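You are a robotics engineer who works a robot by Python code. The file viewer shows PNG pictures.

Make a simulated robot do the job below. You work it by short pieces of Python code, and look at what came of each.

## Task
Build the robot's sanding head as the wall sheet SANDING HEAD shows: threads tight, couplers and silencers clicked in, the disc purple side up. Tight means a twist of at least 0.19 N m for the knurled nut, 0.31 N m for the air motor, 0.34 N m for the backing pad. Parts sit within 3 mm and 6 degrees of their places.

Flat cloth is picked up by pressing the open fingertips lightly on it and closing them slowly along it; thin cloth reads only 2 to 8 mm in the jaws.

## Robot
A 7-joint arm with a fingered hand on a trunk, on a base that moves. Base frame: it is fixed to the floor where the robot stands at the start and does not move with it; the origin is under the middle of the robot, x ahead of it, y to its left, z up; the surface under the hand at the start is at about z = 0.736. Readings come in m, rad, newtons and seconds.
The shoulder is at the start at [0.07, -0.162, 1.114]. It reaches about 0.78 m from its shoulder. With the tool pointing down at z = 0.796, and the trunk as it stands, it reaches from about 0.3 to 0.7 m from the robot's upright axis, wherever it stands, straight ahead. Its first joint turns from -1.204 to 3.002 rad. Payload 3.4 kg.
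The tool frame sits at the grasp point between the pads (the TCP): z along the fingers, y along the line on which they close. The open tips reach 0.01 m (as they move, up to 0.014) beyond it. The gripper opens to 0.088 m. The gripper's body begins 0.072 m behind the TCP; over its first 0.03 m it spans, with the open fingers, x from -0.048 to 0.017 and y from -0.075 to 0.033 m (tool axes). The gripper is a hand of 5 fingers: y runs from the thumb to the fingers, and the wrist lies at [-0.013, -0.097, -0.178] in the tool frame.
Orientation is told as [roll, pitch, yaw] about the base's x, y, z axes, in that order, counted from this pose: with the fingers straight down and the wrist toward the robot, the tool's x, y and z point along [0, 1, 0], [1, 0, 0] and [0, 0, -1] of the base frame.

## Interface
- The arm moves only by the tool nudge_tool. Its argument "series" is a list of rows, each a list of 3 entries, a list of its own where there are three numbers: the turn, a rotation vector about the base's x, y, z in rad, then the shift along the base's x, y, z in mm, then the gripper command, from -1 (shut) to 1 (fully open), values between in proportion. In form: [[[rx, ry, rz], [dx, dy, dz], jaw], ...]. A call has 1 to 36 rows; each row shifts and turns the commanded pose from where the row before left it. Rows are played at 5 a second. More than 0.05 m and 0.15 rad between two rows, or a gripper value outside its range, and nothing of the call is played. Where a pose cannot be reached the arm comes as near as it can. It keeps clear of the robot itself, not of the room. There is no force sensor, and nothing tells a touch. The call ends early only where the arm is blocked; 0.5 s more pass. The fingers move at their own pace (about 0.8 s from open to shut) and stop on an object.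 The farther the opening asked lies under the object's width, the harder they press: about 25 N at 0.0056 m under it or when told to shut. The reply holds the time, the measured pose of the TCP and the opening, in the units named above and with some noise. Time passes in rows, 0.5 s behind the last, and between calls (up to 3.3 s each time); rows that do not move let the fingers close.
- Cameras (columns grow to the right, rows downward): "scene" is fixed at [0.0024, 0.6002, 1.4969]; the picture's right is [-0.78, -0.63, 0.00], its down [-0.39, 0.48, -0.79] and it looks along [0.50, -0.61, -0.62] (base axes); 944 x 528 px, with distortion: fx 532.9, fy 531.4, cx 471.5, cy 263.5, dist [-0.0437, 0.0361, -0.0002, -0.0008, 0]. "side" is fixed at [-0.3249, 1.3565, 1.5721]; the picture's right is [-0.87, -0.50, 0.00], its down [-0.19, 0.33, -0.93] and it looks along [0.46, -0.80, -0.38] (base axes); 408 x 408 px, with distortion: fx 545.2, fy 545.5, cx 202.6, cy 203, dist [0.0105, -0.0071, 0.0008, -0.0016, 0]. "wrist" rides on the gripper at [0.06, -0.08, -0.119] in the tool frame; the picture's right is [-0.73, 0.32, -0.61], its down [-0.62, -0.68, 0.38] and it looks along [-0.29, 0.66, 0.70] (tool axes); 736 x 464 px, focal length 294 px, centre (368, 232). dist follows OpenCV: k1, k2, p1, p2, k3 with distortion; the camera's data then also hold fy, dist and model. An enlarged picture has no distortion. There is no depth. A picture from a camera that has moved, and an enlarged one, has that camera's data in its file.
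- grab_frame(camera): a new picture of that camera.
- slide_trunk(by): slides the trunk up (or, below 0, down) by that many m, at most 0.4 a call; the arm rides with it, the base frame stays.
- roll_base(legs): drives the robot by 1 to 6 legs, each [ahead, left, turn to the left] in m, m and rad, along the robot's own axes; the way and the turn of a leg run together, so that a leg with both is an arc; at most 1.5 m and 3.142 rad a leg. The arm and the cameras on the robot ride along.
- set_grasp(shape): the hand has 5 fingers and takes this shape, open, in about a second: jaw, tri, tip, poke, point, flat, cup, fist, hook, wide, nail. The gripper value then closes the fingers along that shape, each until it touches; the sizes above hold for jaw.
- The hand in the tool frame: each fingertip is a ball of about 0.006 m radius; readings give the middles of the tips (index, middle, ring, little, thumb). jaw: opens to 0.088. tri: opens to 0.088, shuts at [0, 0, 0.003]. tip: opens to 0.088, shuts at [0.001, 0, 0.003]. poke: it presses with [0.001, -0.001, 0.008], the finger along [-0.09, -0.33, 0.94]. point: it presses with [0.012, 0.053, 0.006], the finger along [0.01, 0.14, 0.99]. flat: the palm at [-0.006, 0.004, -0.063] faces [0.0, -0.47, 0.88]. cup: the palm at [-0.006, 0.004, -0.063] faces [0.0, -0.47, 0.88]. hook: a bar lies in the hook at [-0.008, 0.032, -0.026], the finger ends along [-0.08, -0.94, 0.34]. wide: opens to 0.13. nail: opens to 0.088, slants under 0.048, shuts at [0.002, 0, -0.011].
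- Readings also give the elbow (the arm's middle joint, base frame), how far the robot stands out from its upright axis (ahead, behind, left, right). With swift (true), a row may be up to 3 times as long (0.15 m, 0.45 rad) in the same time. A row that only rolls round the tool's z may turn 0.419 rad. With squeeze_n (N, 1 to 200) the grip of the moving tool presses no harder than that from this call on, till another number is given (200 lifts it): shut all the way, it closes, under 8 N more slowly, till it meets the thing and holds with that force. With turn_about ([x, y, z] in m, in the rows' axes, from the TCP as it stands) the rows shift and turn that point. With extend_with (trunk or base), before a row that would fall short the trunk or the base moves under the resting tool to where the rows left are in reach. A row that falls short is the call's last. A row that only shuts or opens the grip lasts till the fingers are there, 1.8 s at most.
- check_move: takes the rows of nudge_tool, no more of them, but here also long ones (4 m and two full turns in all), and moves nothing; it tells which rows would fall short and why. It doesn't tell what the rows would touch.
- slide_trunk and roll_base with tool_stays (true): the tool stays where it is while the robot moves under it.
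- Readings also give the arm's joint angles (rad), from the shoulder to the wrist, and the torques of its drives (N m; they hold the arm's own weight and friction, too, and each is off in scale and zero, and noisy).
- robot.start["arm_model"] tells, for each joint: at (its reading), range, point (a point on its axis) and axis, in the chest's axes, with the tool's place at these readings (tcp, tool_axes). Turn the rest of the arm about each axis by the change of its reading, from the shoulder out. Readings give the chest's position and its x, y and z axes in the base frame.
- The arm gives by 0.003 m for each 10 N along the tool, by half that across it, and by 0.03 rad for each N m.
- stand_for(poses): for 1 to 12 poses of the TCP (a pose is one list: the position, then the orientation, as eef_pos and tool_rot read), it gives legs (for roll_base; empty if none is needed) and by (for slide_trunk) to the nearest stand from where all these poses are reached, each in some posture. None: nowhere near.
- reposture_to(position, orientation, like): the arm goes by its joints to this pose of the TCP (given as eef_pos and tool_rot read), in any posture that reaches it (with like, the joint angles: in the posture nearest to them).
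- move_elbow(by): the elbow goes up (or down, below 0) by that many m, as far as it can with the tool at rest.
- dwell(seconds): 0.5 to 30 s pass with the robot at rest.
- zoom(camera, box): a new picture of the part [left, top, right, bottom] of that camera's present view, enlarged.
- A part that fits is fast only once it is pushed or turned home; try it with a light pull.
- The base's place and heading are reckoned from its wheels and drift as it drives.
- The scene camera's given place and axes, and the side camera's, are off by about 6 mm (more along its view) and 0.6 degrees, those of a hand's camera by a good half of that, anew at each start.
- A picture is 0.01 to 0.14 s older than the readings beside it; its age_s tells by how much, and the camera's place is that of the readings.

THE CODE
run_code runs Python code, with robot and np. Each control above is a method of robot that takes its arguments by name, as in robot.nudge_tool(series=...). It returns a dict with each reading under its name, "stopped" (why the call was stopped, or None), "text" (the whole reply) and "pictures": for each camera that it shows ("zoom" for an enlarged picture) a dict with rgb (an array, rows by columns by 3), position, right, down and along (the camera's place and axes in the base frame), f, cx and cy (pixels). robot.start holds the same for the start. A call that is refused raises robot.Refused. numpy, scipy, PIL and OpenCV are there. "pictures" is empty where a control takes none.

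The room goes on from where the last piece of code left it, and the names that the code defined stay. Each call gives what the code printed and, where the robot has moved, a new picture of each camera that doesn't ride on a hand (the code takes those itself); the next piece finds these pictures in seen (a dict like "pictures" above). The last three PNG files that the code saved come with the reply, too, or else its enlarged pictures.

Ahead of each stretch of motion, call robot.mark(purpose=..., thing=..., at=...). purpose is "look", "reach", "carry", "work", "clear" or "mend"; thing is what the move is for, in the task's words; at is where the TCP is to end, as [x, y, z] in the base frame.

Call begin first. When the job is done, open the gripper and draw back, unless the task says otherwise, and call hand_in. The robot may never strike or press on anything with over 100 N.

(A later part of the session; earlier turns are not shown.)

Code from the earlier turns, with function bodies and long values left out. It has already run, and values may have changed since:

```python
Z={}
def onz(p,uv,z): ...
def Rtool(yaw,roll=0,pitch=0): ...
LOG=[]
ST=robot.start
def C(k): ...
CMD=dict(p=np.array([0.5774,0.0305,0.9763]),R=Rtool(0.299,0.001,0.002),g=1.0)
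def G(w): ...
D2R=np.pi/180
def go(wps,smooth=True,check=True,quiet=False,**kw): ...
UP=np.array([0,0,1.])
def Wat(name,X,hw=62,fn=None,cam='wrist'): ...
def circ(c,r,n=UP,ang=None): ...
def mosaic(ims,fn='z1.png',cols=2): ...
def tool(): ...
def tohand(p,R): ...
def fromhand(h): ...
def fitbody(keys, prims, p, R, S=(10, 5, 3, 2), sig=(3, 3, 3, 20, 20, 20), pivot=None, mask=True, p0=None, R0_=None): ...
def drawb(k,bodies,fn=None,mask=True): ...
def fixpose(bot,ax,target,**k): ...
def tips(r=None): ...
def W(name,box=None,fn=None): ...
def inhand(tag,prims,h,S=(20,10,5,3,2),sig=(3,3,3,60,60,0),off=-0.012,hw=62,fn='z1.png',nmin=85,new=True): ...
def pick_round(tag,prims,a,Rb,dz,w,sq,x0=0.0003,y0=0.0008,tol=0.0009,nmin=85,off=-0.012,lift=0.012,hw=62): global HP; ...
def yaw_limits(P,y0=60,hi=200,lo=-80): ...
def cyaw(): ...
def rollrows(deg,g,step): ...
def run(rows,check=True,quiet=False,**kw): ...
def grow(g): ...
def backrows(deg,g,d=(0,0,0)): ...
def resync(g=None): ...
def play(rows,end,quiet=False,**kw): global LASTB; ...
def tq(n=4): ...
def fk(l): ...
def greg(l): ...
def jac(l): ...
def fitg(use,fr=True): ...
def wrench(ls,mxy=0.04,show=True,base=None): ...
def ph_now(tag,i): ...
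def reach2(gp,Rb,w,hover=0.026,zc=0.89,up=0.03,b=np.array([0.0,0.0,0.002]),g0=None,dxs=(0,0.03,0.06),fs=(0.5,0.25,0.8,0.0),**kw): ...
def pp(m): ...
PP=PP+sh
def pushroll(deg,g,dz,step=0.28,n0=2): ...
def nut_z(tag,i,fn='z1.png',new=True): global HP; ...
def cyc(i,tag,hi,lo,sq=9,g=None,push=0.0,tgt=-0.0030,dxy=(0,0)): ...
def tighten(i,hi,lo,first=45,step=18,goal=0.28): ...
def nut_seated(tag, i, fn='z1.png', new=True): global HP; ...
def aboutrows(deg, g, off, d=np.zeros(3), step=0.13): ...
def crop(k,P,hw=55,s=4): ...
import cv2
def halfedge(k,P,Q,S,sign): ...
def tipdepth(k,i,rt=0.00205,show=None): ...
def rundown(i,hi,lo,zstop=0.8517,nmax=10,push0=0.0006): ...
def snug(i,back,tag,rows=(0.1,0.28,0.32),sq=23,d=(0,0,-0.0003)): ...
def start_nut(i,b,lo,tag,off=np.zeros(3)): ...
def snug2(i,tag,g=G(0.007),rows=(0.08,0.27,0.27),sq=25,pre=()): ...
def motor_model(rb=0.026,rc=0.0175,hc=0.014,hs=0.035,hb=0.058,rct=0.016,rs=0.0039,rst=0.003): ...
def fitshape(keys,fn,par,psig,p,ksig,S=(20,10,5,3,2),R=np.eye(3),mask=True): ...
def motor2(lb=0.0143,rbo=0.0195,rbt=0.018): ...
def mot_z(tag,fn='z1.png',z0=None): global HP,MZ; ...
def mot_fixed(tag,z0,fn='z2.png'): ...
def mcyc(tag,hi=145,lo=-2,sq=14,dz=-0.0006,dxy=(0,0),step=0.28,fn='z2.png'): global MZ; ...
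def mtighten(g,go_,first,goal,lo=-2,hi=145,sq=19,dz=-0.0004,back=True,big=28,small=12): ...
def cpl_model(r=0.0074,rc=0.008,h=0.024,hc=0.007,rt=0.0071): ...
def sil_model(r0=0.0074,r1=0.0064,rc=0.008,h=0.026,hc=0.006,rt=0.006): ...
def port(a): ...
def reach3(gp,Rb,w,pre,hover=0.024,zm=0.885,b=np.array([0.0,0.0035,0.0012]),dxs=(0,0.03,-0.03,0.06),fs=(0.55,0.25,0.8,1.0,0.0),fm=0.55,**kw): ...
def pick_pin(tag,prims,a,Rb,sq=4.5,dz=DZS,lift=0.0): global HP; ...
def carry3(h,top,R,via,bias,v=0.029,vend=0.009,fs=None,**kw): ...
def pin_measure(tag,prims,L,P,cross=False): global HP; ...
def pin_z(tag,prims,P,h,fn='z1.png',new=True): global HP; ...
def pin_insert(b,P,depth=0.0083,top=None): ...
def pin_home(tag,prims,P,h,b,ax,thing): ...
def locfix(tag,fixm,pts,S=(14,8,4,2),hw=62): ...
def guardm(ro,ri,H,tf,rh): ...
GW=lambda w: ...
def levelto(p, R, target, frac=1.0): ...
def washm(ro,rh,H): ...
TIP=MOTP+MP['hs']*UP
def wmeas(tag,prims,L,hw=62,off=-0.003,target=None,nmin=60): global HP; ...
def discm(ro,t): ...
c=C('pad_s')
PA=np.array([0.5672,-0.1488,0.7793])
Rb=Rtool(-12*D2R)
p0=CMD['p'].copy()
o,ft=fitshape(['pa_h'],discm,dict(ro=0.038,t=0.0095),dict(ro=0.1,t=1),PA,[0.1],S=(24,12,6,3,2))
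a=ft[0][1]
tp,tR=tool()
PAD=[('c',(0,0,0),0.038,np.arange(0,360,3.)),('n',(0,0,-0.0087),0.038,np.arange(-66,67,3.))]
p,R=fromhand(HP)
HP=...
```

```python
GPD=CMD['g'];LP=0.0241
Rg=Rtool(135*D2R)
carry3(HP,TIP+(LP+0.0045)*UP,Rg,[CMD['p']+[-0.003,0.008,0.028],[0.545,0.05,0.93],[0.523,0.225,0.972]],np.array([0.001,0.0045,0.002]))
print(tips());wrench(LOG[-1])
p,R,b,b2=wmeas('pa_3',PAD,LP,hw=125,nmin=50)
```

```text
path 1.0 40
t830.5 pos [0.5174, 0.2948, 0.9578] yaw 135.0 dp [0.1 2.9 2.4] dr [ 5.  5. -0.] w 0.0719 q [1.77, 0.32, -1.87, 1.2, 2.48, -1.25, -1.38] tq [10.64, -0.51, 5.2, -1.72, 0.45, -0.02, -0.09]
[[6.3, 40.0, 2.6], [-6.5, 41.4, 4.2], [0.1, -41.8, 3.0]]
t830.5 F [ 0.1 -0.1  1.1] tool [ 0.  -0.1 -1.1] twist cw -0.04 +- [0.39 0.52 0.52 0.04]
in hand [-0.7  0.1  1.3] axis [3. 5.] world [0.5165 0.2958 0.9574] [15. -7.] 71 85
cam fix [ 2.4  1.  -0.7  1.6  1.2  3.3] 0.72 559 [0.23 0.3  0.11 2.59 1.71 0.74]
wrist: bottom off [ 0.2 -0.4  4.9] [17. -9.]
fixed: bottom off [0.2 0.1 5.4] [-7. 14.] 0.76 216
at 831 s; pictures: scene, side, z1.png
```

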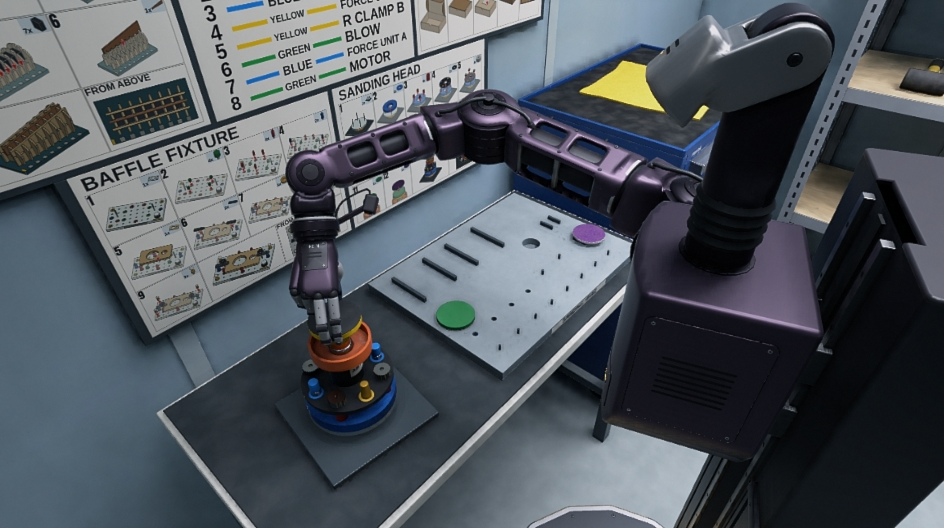

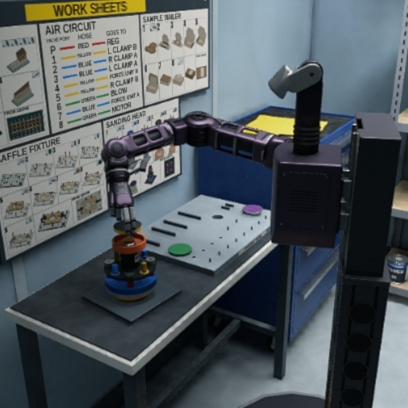

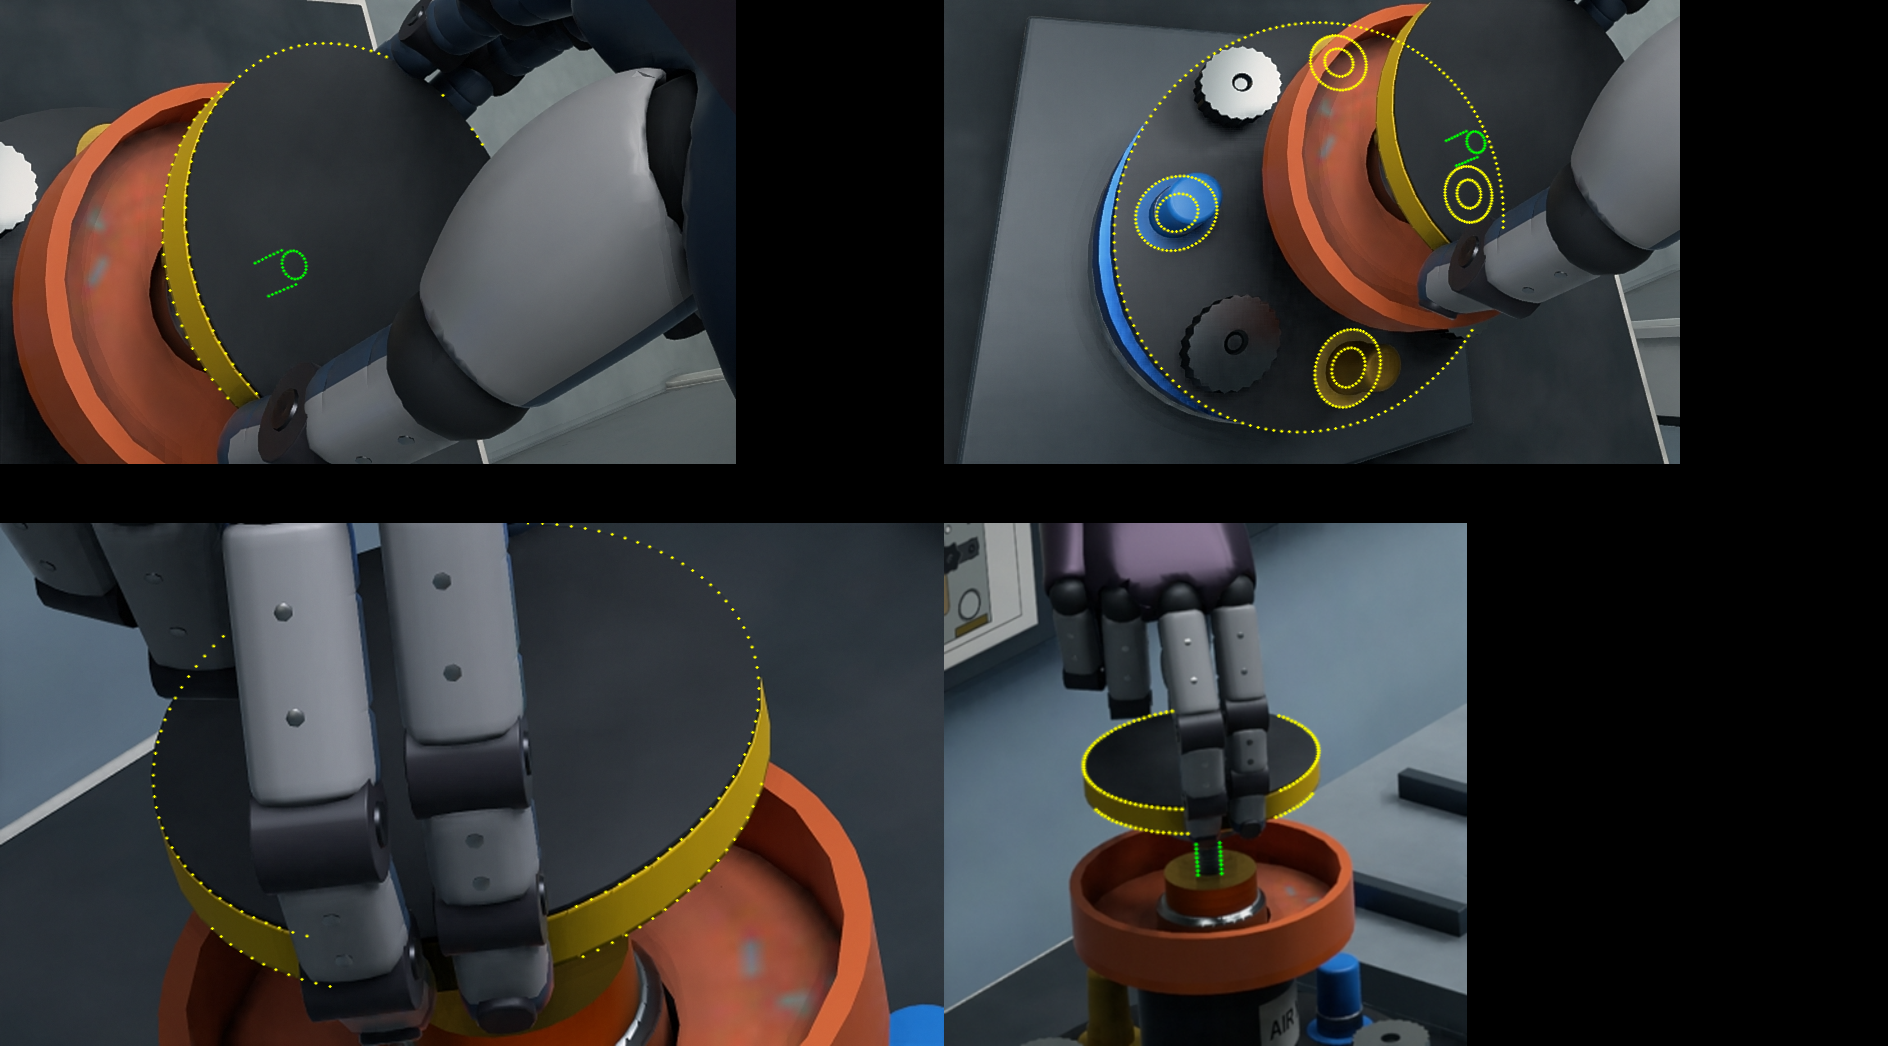

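```python
def padm(r1,r2,t1,t,r3):
    return [('n',(0,0,0),r1,np.arange(100,261,4.)),('n',(0,0,-t1),r2,np.arange(-60,61,3.)),('n',(0,0,-t),r3,np.arange(-60,61,3.)),('s',(0,0),r2,-t+0.002,-t1-0.0015,4)]
ks=['pad_c','u_pad','pa_h','pad_s','pad_e']
PQ,ft=fitshape(ks,padm,dict(r1=0.0377,r2=0.038,t1=0.0008,t=0.0088,r3=0.038),dict(r1=0.5,r2=0.1,t1=0.7,t=1,r3=0.3),np.array([0.5675,-0.1486,0.7795]),[1.0]*len(ks),S=(16,8,4,2))
print([np.round(f[1],4) for f in ft])
mosaic([drawb(k,[(f[0],f[1],np.eye(3))]) for k,f in list(zip(ks,ft))[:4]],'z1.png')
PAD=padm(**PQ)
p,R=fromhand(HP)
for kk in (['pa_3'],['pa_3s','pa_3d'],['pa_3','pa_3s','pa_3d']):
    p2,R2,inf=fitbody(kk,PAD,p,R,S=(8,4,2),sig=(2,2,2,20,20,0));print(kk,np.round((p2-LP*R2[:,2]-TIP)*1000,1),np.round(R2[:2,2]*1000),inf)
mosaic([drawb('pa_3',[(PAD,p2,R2)]),drawb('pa_3s',[(PAD,p2,R2)]),cv2.resize(Z['pa_3d']['rgb'],(523,523))],'z2.png')
```

```text
{'r1': np.float64(38.08), 'r2': np.float64(38.05), 't1': np.float64(0.89), 't': np.float64(9.63), 'r3': np.float64(38.0)} p [ 0.5676 -0.1488  0.7798] off [-0.2 -0.1  0.1  0.9  1.1 -0.3  0.6 -0.2 -0.3 -0.7 -0.5  0.6 -0.7 -0.3 -0.1] q 0.95
[array([ 0.5675, -0.149 ,  0.7798]), array([ 0.5685, -0.1478,  0.7794]), array([ 0.5682, -0.149 ,  0.7794]), array([ 0.567 , -0.1494,  0.7804]), array([ 0.5669, -0.1491,  0.7797])]
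['pa_3'] [ 0.2 -0.2  4.8] [13. -0.] {'q': 0.94, 'n': 68, 'y': array([-0.08,  0.39, -0.07, -8.66, -3.86,  0.  ]), 'sd': array([ 0.25,  0.45,  0.8 ,  6.23, 10.28,  0.  ])}
['pa_3s', 'pa_3d'] [-0.1  0.3  5.8] [6. 2.] {'q': 0.91, 'n': 163, 'y': array([ -0.58,   0.9 ,   0.91, -10.29, -10.9 ,   0.  ]), 'sd': array([0.2 , 0.14, 0.2 , 2.22, 2.87, 0.  ])}
['pa_3', 'pa_3s', 'pa_3d'] [ 0.6 -0.2  5.1] [ 4. -4.] {'q': 0.85, 'n': 233, 'y': array([  0.07,   0.3 ,   0.26,  -4.8 , -12.77,   0.  ]), 'sd': array([0.07, 0.04, 0.07, 2.23, 2.69, 0.  ])}
at 831 s; pictures: z1.png, z2.png
```

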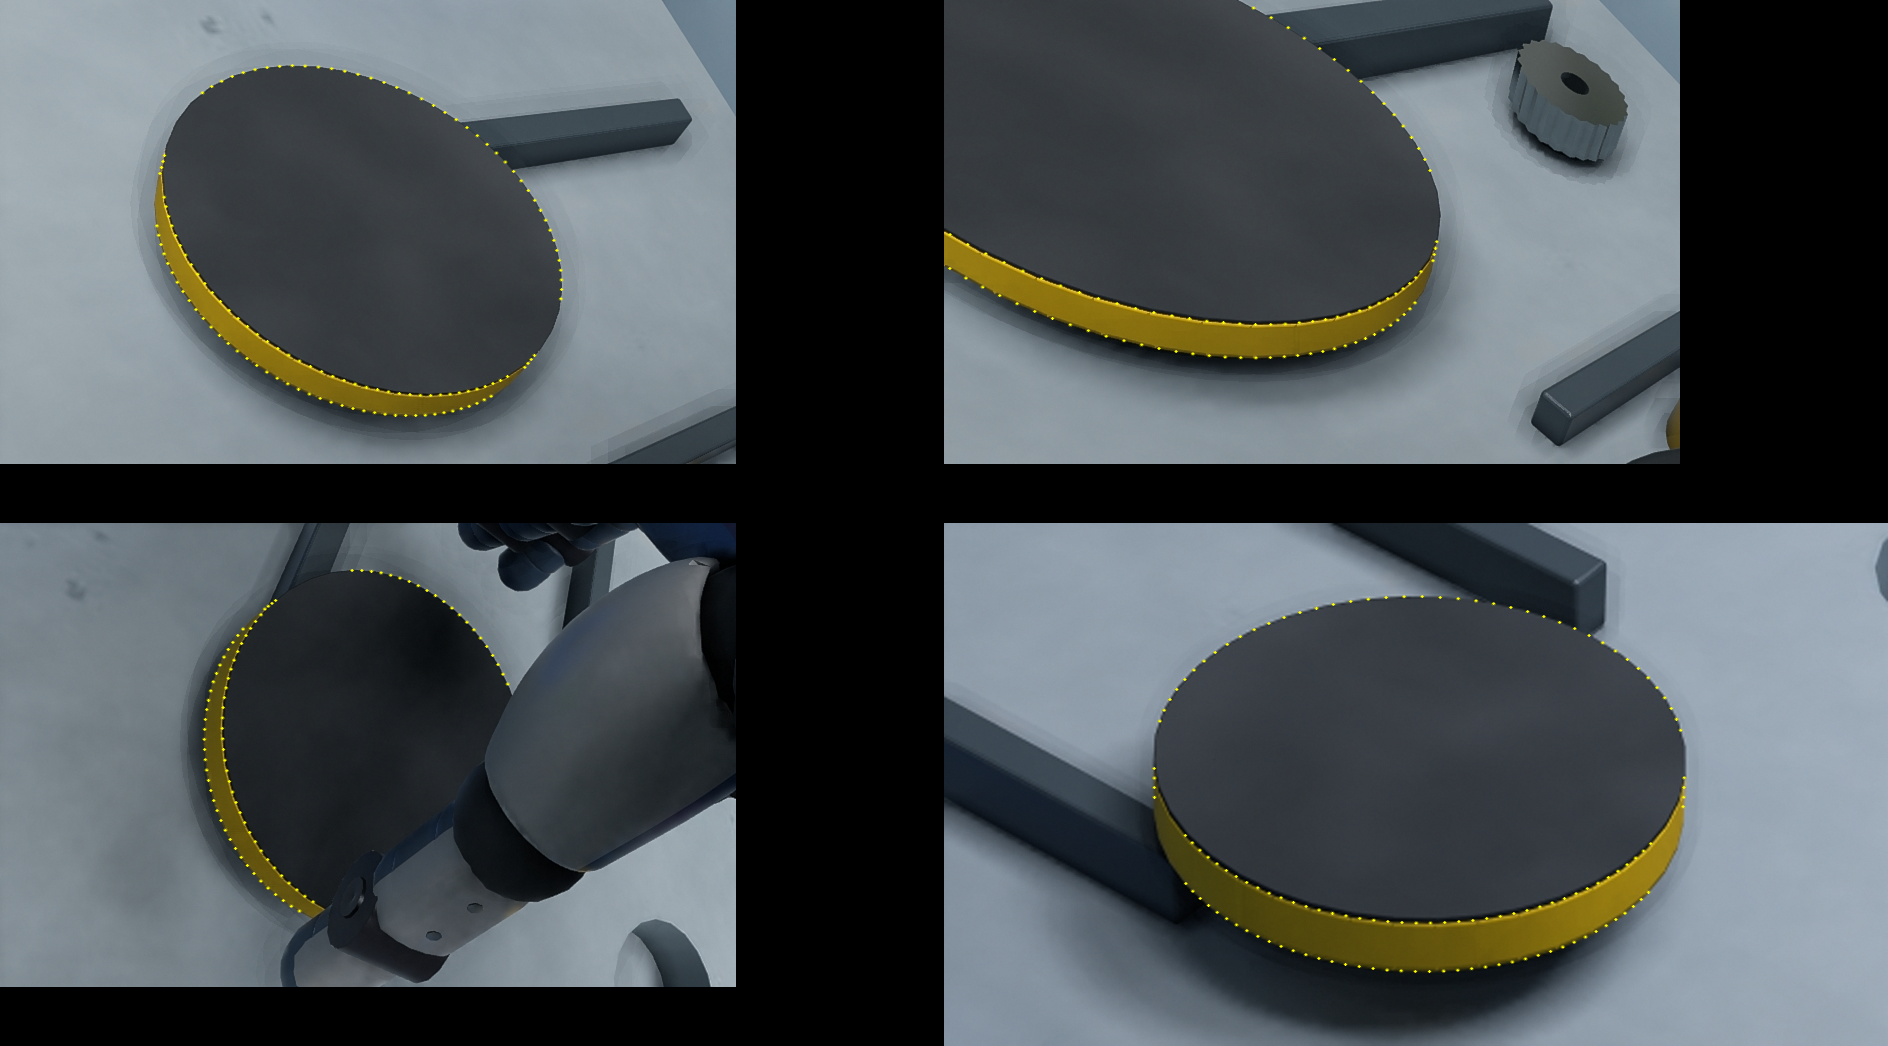

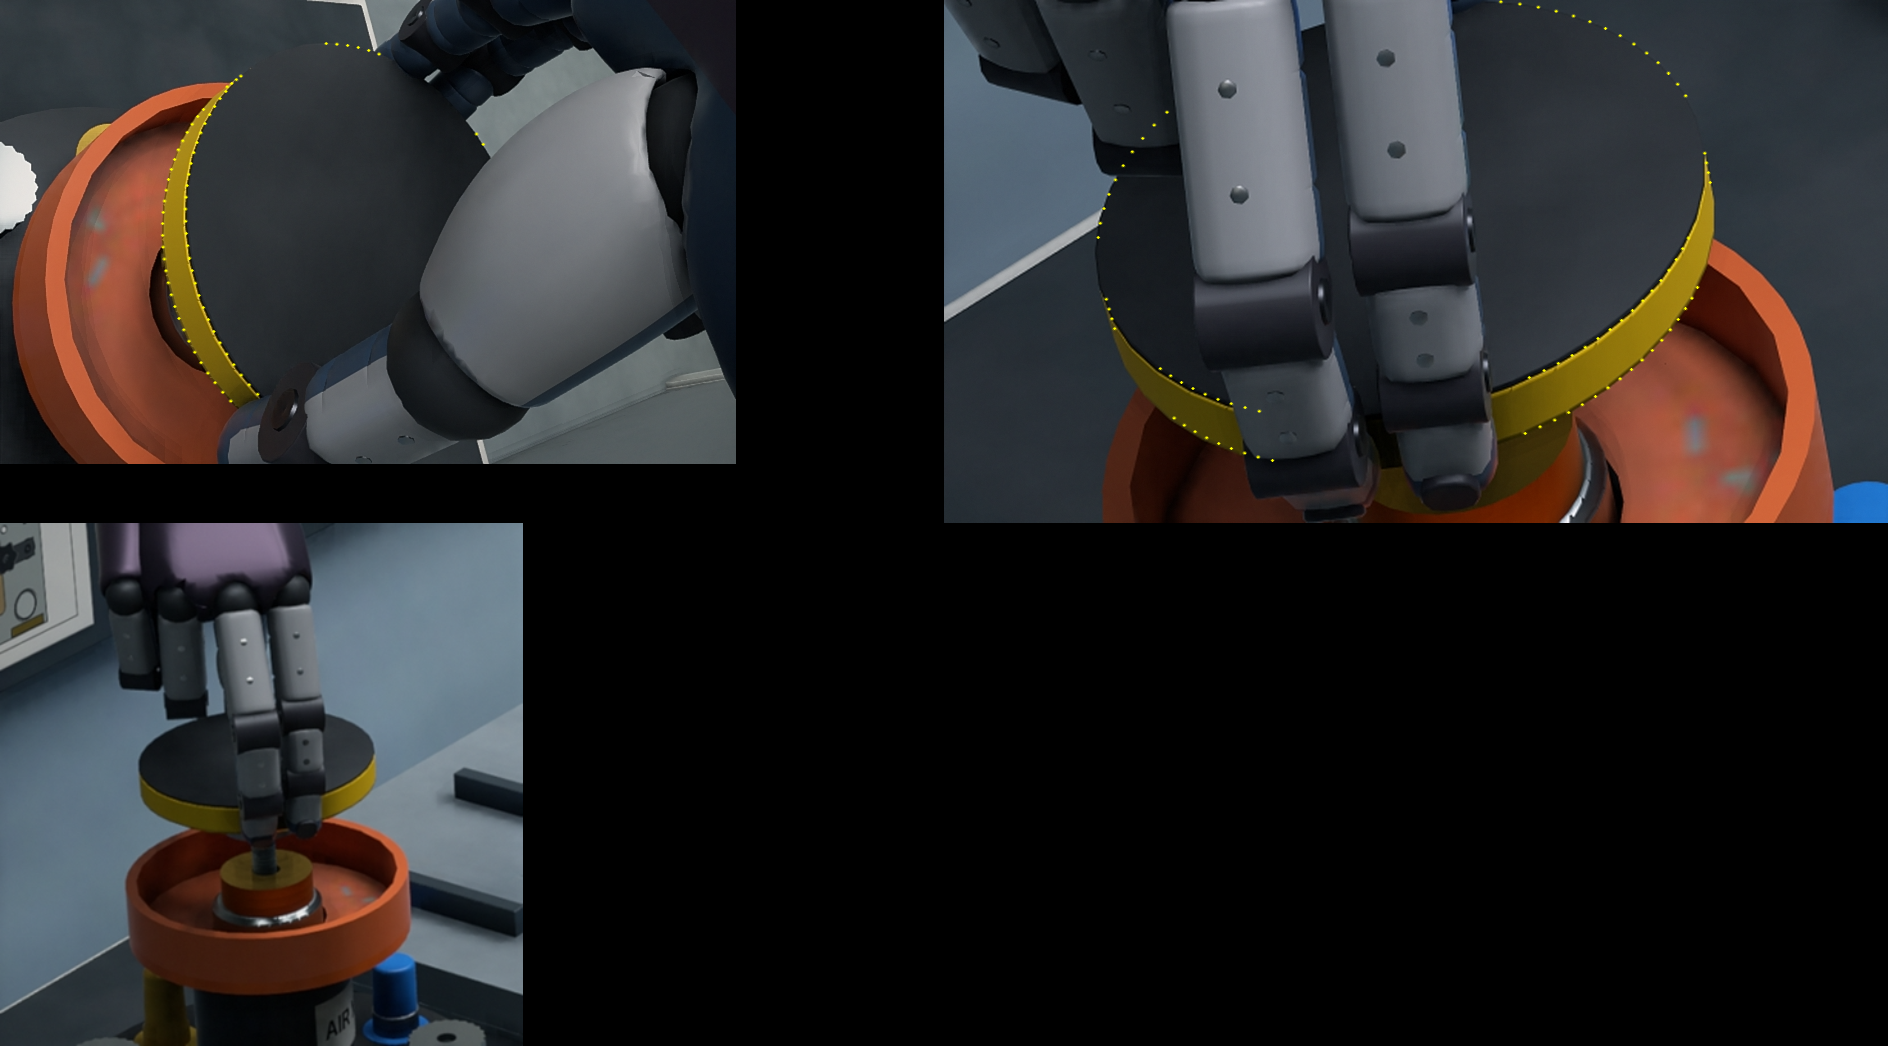

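```python
LP=0.0246
PAD=[('n',(0,0,0),0.03805,np.arange(84,277,3.)),('n',(0,0,-0.0009),0.03805,np.arange(-63,64,3.)),('n',(0,0,-0.0096),0.038,np.arange(-63,64,3.)),('s',(0,0),0.03805,-0.0076,-0.0024,4)]
HP=tohand(p2,R2)
f=fixpose(TIP+np.array([0.0004,-0.00035,0.0045]),[0.007,-0.001,1],TIP+0.001*UP)
go([dict(p=f['p'],R=f['R'],n=1),dict(p=f['p'],n=1),dict(p=f['p']-0.0045*UP,n=2)],smooth=False);w=wrench(LOG[-1])
def padz(tag,z0=None,fn='z1.png'):
    global PZ
    z0=PZ if z0 is None else z0;P=np.r_[PP[:2],z0]
    for cam,k,w_ in (('scene',tag+'s',45),('side',tag+'d',26)): Wat(k,P-0.014*UP,w_,cam=cam);Z[k]['hs']=len(LOG)-1
    p2,R2,inf=fitbody([tag+'s',tag+'d'],PAD,P+np.array([-0.0007,0.0008,0]),np.eye(3),S=(14,8,4,2),sig=(0.5,0.5,3,20,20,0));PZ=p2[2]
    print('pad top %.4f'%PZ,'gap to washer %.2f'%((PZ-LP-0.9167)*1000),'xy',np.round((p2-P)[:2]*1000+[0.7,-0.8],1),'tilt',np.round(R2[:2,2]*1000),inf['q'],inf['n'])
    if fn: mosaic([drawb(tag+'s',[(PAD,p2,R2)]),cv2.resize(Z[tag+'d']['rgb'],(523,523),interpolation=cv2.INTER_CUBIC)],fn)
    return p2,R2
padz('pa_4',TIP[2]+LP-0.0035);
HP=inhand('pa_4',PAD,HP,nmin=50,off=-0.003,hw=125,fn=None)
```

```text
t831.6 pos [0.5145, 0.2958, 0.9491] yaw 135.0 dp [-2.3  3.5  1.7] dr [ 7.  3. -0.] w 0.0719 q [1.76, 0.33, -1.87, 1.23, 2.46, -1.22, -1.37] tq [10.68, 0.61, 5.11, -1.13, 0.43, 0.16, -0.04]
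t831.6 F [-0.2  0.5  0.3] tool [-0.2  0.5 -0.3] twist cw 0.03 +- [0.39 0.52 0.53 0.04]
pad top 0.9492 gap to washer 7.87 xy [-0.4  0.8] tilt [-7.  7.] 0.85 204
in hand [-1.   0.3  1.2] axis [11. -7.] world [0.5149 0.2978 0.9478] [2. 7.] 70 81
at 832 s; pictures: scene, side, z1.png
```

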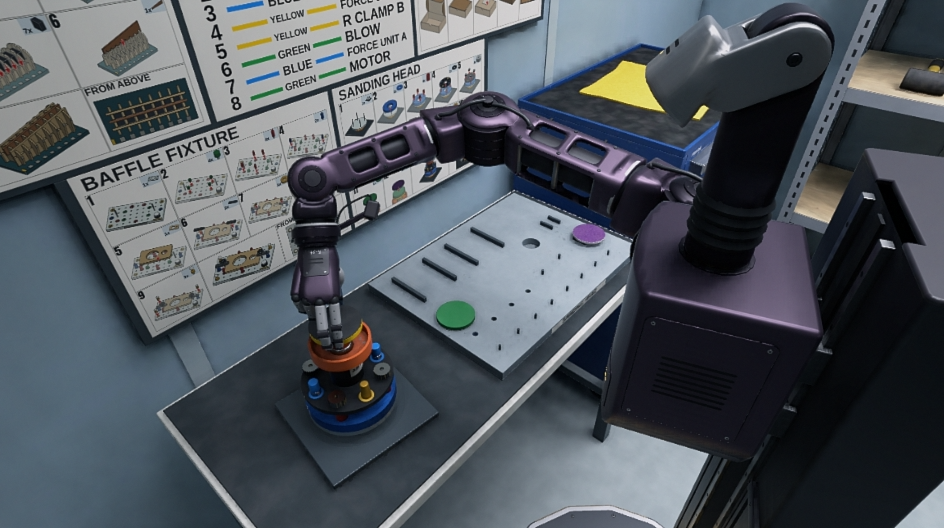

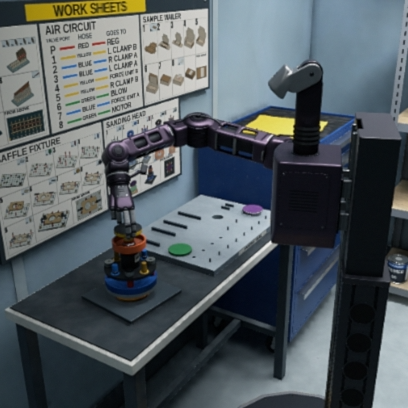

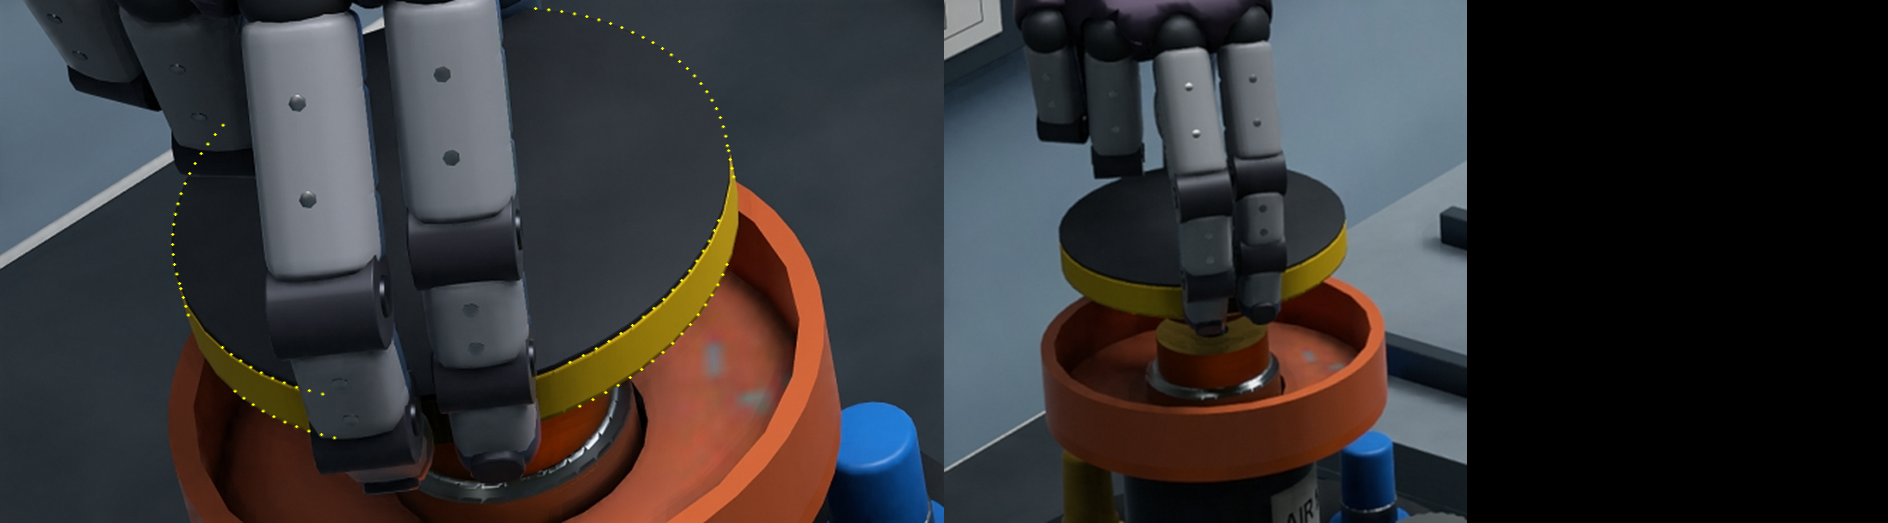

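```python
go([dict(p=CMD['p']+[0.0002,-0.0004,-0.0038],n=2)],smooth=False);w=wrench(LOG[-1])
padz('pa_5',PZ-0.003);
HP=inhand('pa_5',PAD,HP,nmin=50,off=-0.003,hw=125,fn=None)
```

```text
t832.3 pos [0.5151, 0.2959, 0.9456] yaw 135.0 dp [-1.9  4.   2. ] dr [ 5.  3. -0.] w 0.0719 q [1.76, 0.33, -1.87, 1.22, 2.46, -1.22, -1.38] tq [10.73, 0.64, 5.57, -1.33, 0.52, 0.2, -0.09]
t832.3 F [-0.   0.9  1.2] tool [-0.6  0.7 -1.2] twist cw -0.02 +- [0.39 0.52 0.53 0.04]
pad top 0.9459 gap to washer 4.58 xy [-0.2  0.4] tilt [-9.  2.] 0.82 196
in hand [-1.2  0.9  2.1] axis [7. 4.] world [0.5159 0.2978 0.9446] [ 7. -1.] 64 81
at 832 s; pictures: scene, side, z1.png
```

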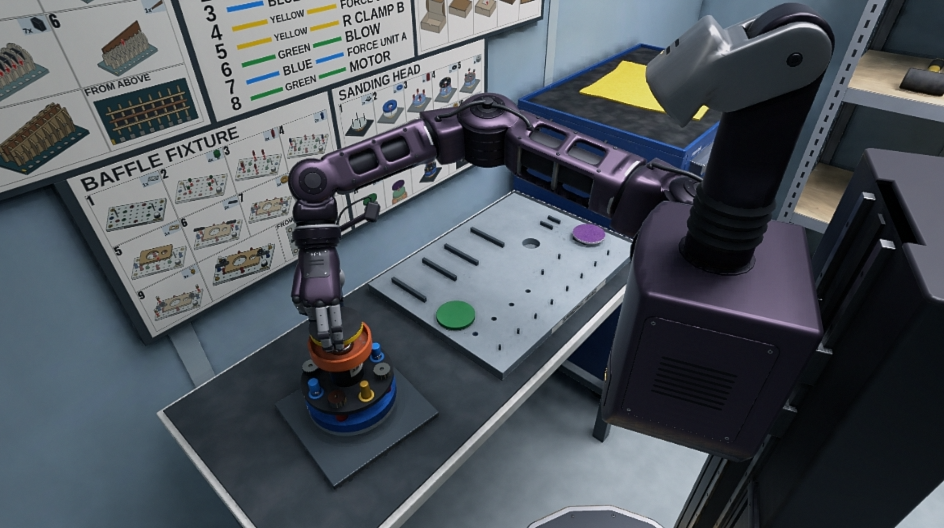

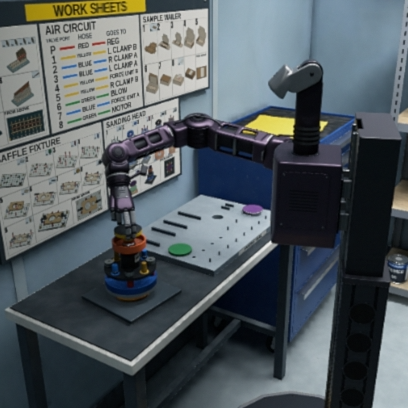

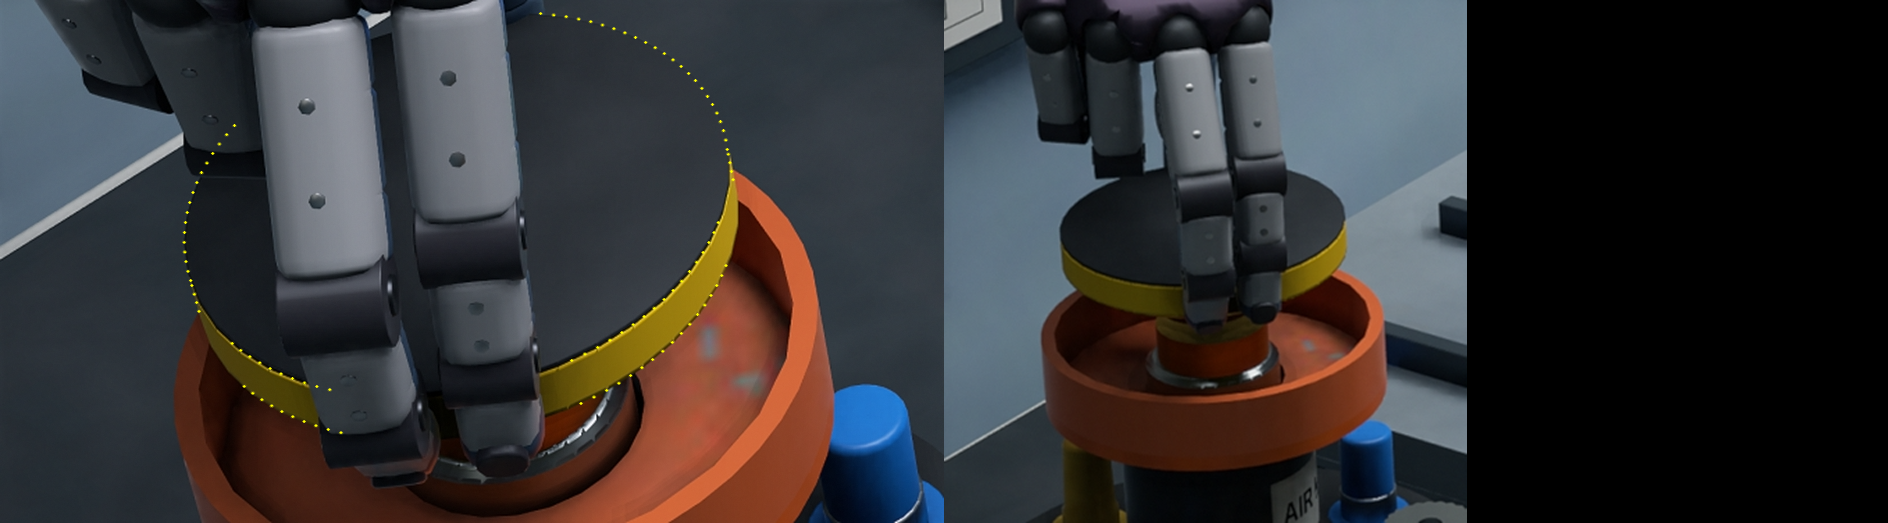

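```python
go([dict(p=CMD['p']+[0.0,-0.0003,-0.0030],n=1)],smooth=False);w=wrench(LOG[-1])
padz('pa_6',PZ-0.002);
HP=inhand('pa_6',PAD,HP,nmin=50,off=-0.003,hw=125,fn=None)
```

```text
t832.7 pos [0.5159, 0.2964, 0.9456] yaw 135.0 dp [-1.1  4.8  5. ] dr [7. 3. 1.] w 0.0718 q [1.75, 0.33, -1.87, 1.22, 2.46, -1.22, -1.38] tq [9.34, -0.77, 4.16, -1.58, 0.05, 0.13, -0.13]
t832.7 F [ 0.7  0.4 -2.6] tool [-0.8 -0.2  2.6] twist cw -0.03 +- [0.39 0.52 0.53 0.04]
pad top 0.9451 gap to washer 3.84 xy [0.1 0. ] tilt [-4.  3.] 0.89 203
in hand [-1.   0.9  1.7] axis [7. 6.] world [0.5155 0.2972 0.9437] [10. -5.] 69 81
at 833 s; pictures: scene, side, z1.png
```

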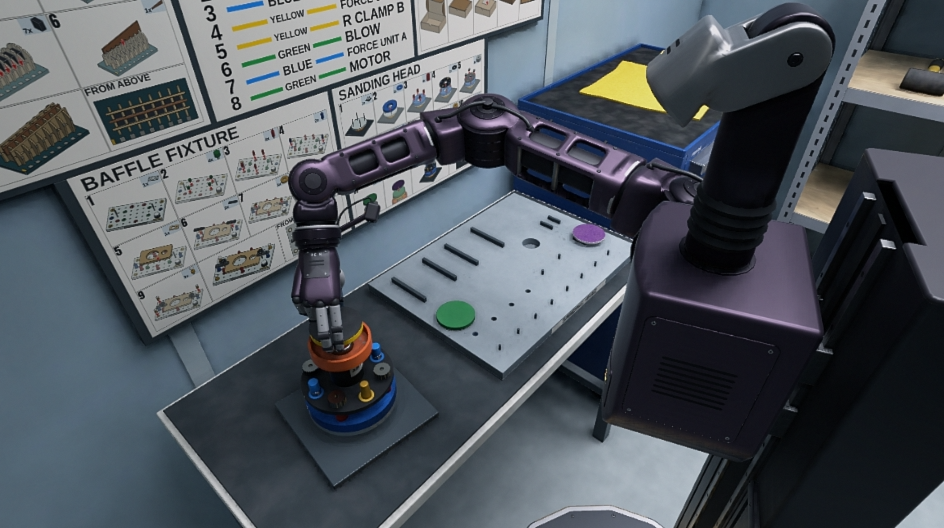

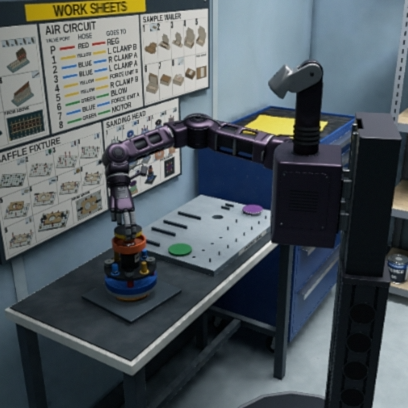

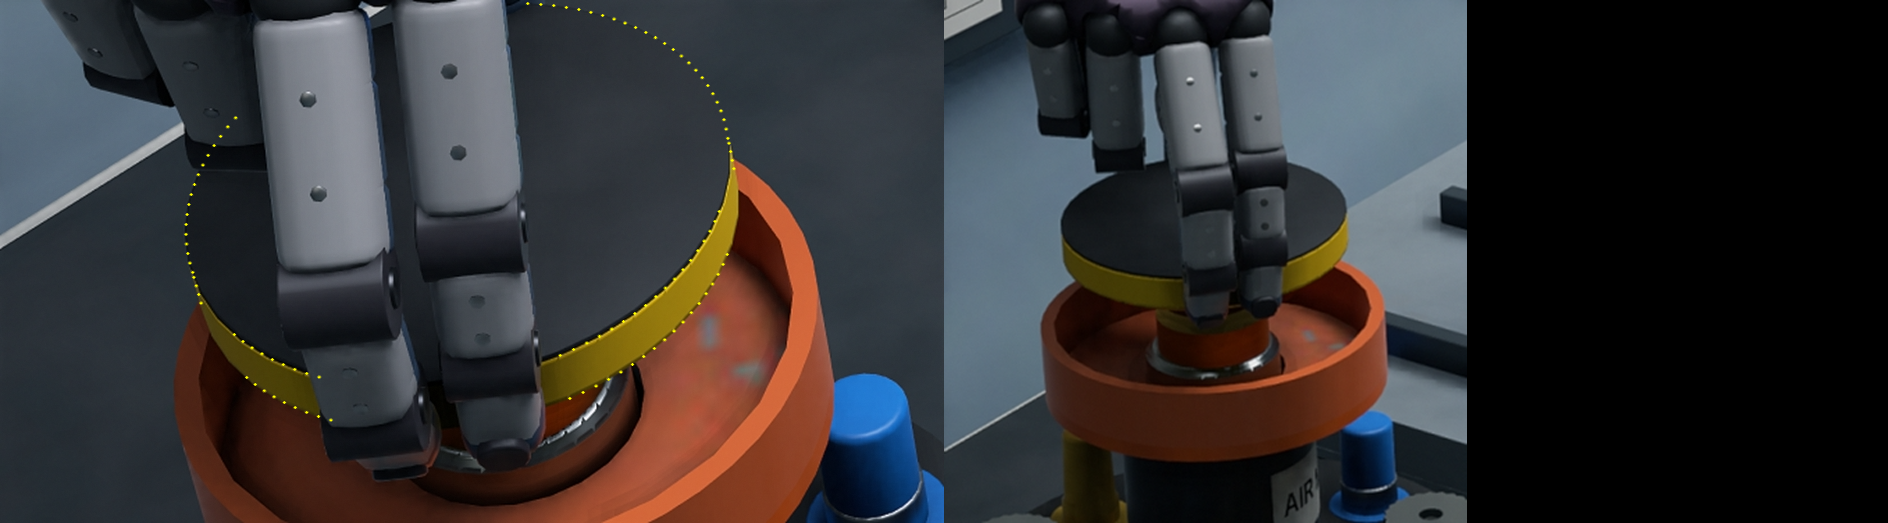

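```python
robot.mark(purpose='work',thing='backing pad',at=[float(v) for v in np.r_[PP[:2],0.9415]])
z0=PZ
run(rollrows(0-cyaw(),GPD,0.26));w=wrench(LOG[-1]);print(tips())
padz('pa_7',PZ-0.0003);print('descent',round((z0-PZ)*1000,2))
HP=inhand('pa_7',PAD,HP,nmin=50,off=-0.003,hw=125,fn=None)
```

```text
t835.4 pos [0.5163, 0.2975, 0.9443] yaw 0.4 dp [-0.7  5.9  3.7] dr [ 5. -3.  7.] w 0.0712 q [2.07, 0.16, -2.13, 1.84, 1.31, -1.23, 2.02] tq [7.45, 1.18, 3.08, -0.96, 0.45, -0.37, -0.11]
t835.4 F [-2.6 -2.1 -2.5] tool [-2.1 -2.6  2.5] twist cw 0.09 +- [0.44 0.45 0.63 0.04]
[[8.3, 40.9, 3.3], [-7.2, 41.8, 3.2], [1.1, -40.7, 3.0]]
pad top 0.9446 gap to washer 3.33 xy [0.1 0.1] tilt [-3. -4.] 0.9 187
descent 0.51
in hand [-0.4  1.4  0.4] axis [ 6. -0.] world [0.5173 0.2958 0.9453] [ 1. -7.] 78 81
at 835 s; pictures: scene, side, z1.png
```

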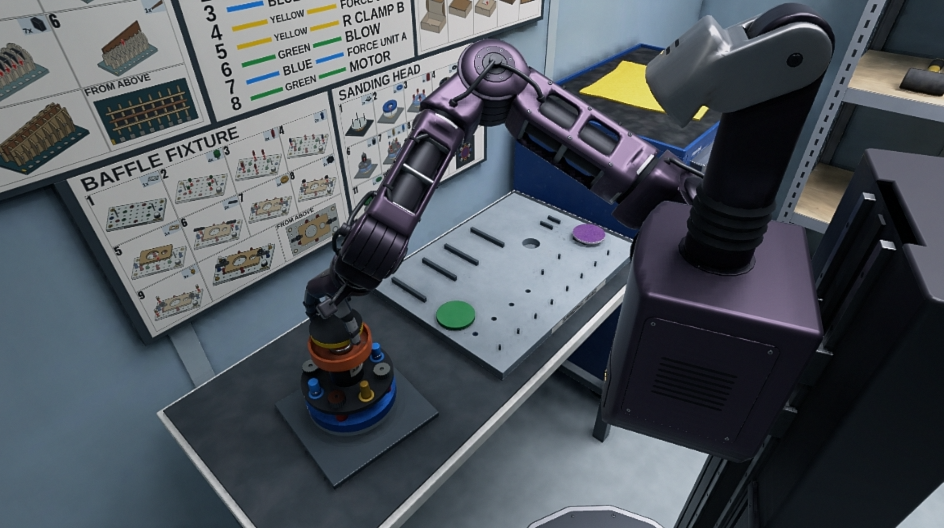

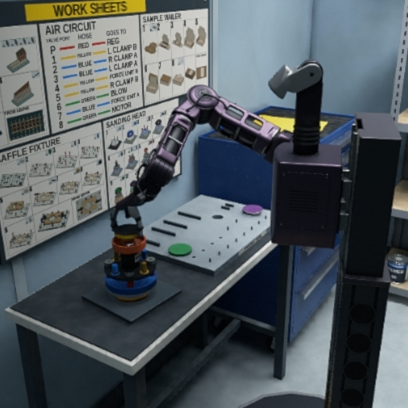

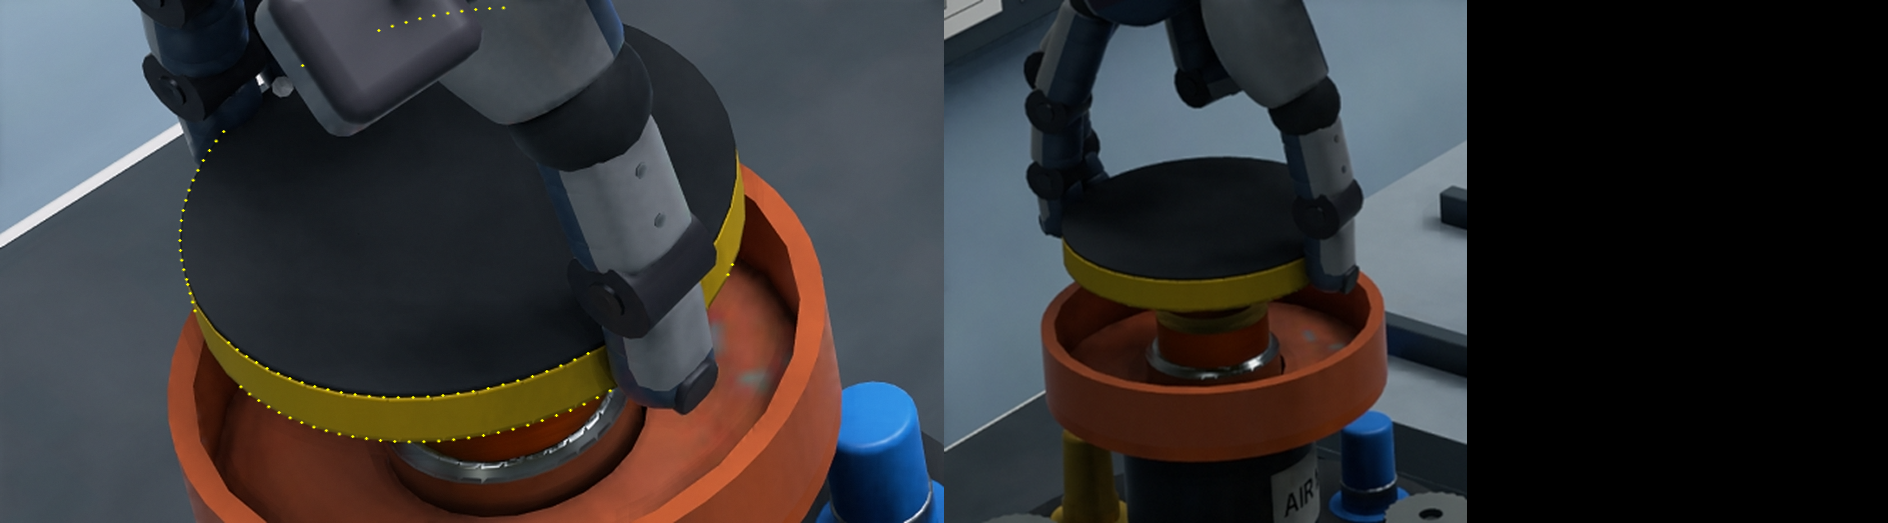

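```python
GPO=G(0.085);GPD=G(0.062)
def pcyc(tag,hi=140,lo=-2,sq=11,dz=-0.0005,dxy=(0,0),step=0.28,fn='z1.png'):
    z0=PZ;run(backrows(hi-cyaw(),GPO,(dxy[0],dxy[1],dz))+grow(GPD)+rollrows(lo-hi,GPD,step),squeeze_n=sq);w=wrench(LOG[-1])
    padz(tag,z0-0.0004,fn);print('   descent %.2f'%((z0-PZ)*1000),tips());return (z0-PZ)*1000,-w[5]
pcyc('pa_8',dz=0.0,dxy=(0.0005,0.0006))
HP=inhand('pa_8',PAD,HP,nmin=50,off=-0.003,hw=125,fn=None)
```

```text
t846.0 pos [0.5155, 0.2966, 0.9424] yaw -2.1 dp [-2.   4.4  1.8] dr [ 5. -7. -2.] w 0.0711 q [2.09, 0.13, -2.16, 1.83, 1.33, -1.21, 2.07] tq [8.65, 1.02, 3.21, -1.5, 0.27, -0.26, -0.12]
t846.0 F [-2.2 -1.7 -1.1] tool [-1.7 -2.2  1.1] twist cw 0.05 +- [0.44 0.45 0.63 0.04]
pad top 0.9441 gap to washer 2.79 xy [0.1 0.1] tilt [-4. -4.] 0.91 185
   descent 0.54 [[8.3, 41.3, 3.1], [-7.2, 41.8, 3.2], [0.6, -40.4, 3.1]]
in hand [-0.3  1.5 -0.8] axis [ 1. -0.] world [0.5182 0.297  0.9443] [-1. -5.] 81 83
at 846 s; pictures: scene, side, z1.png
```

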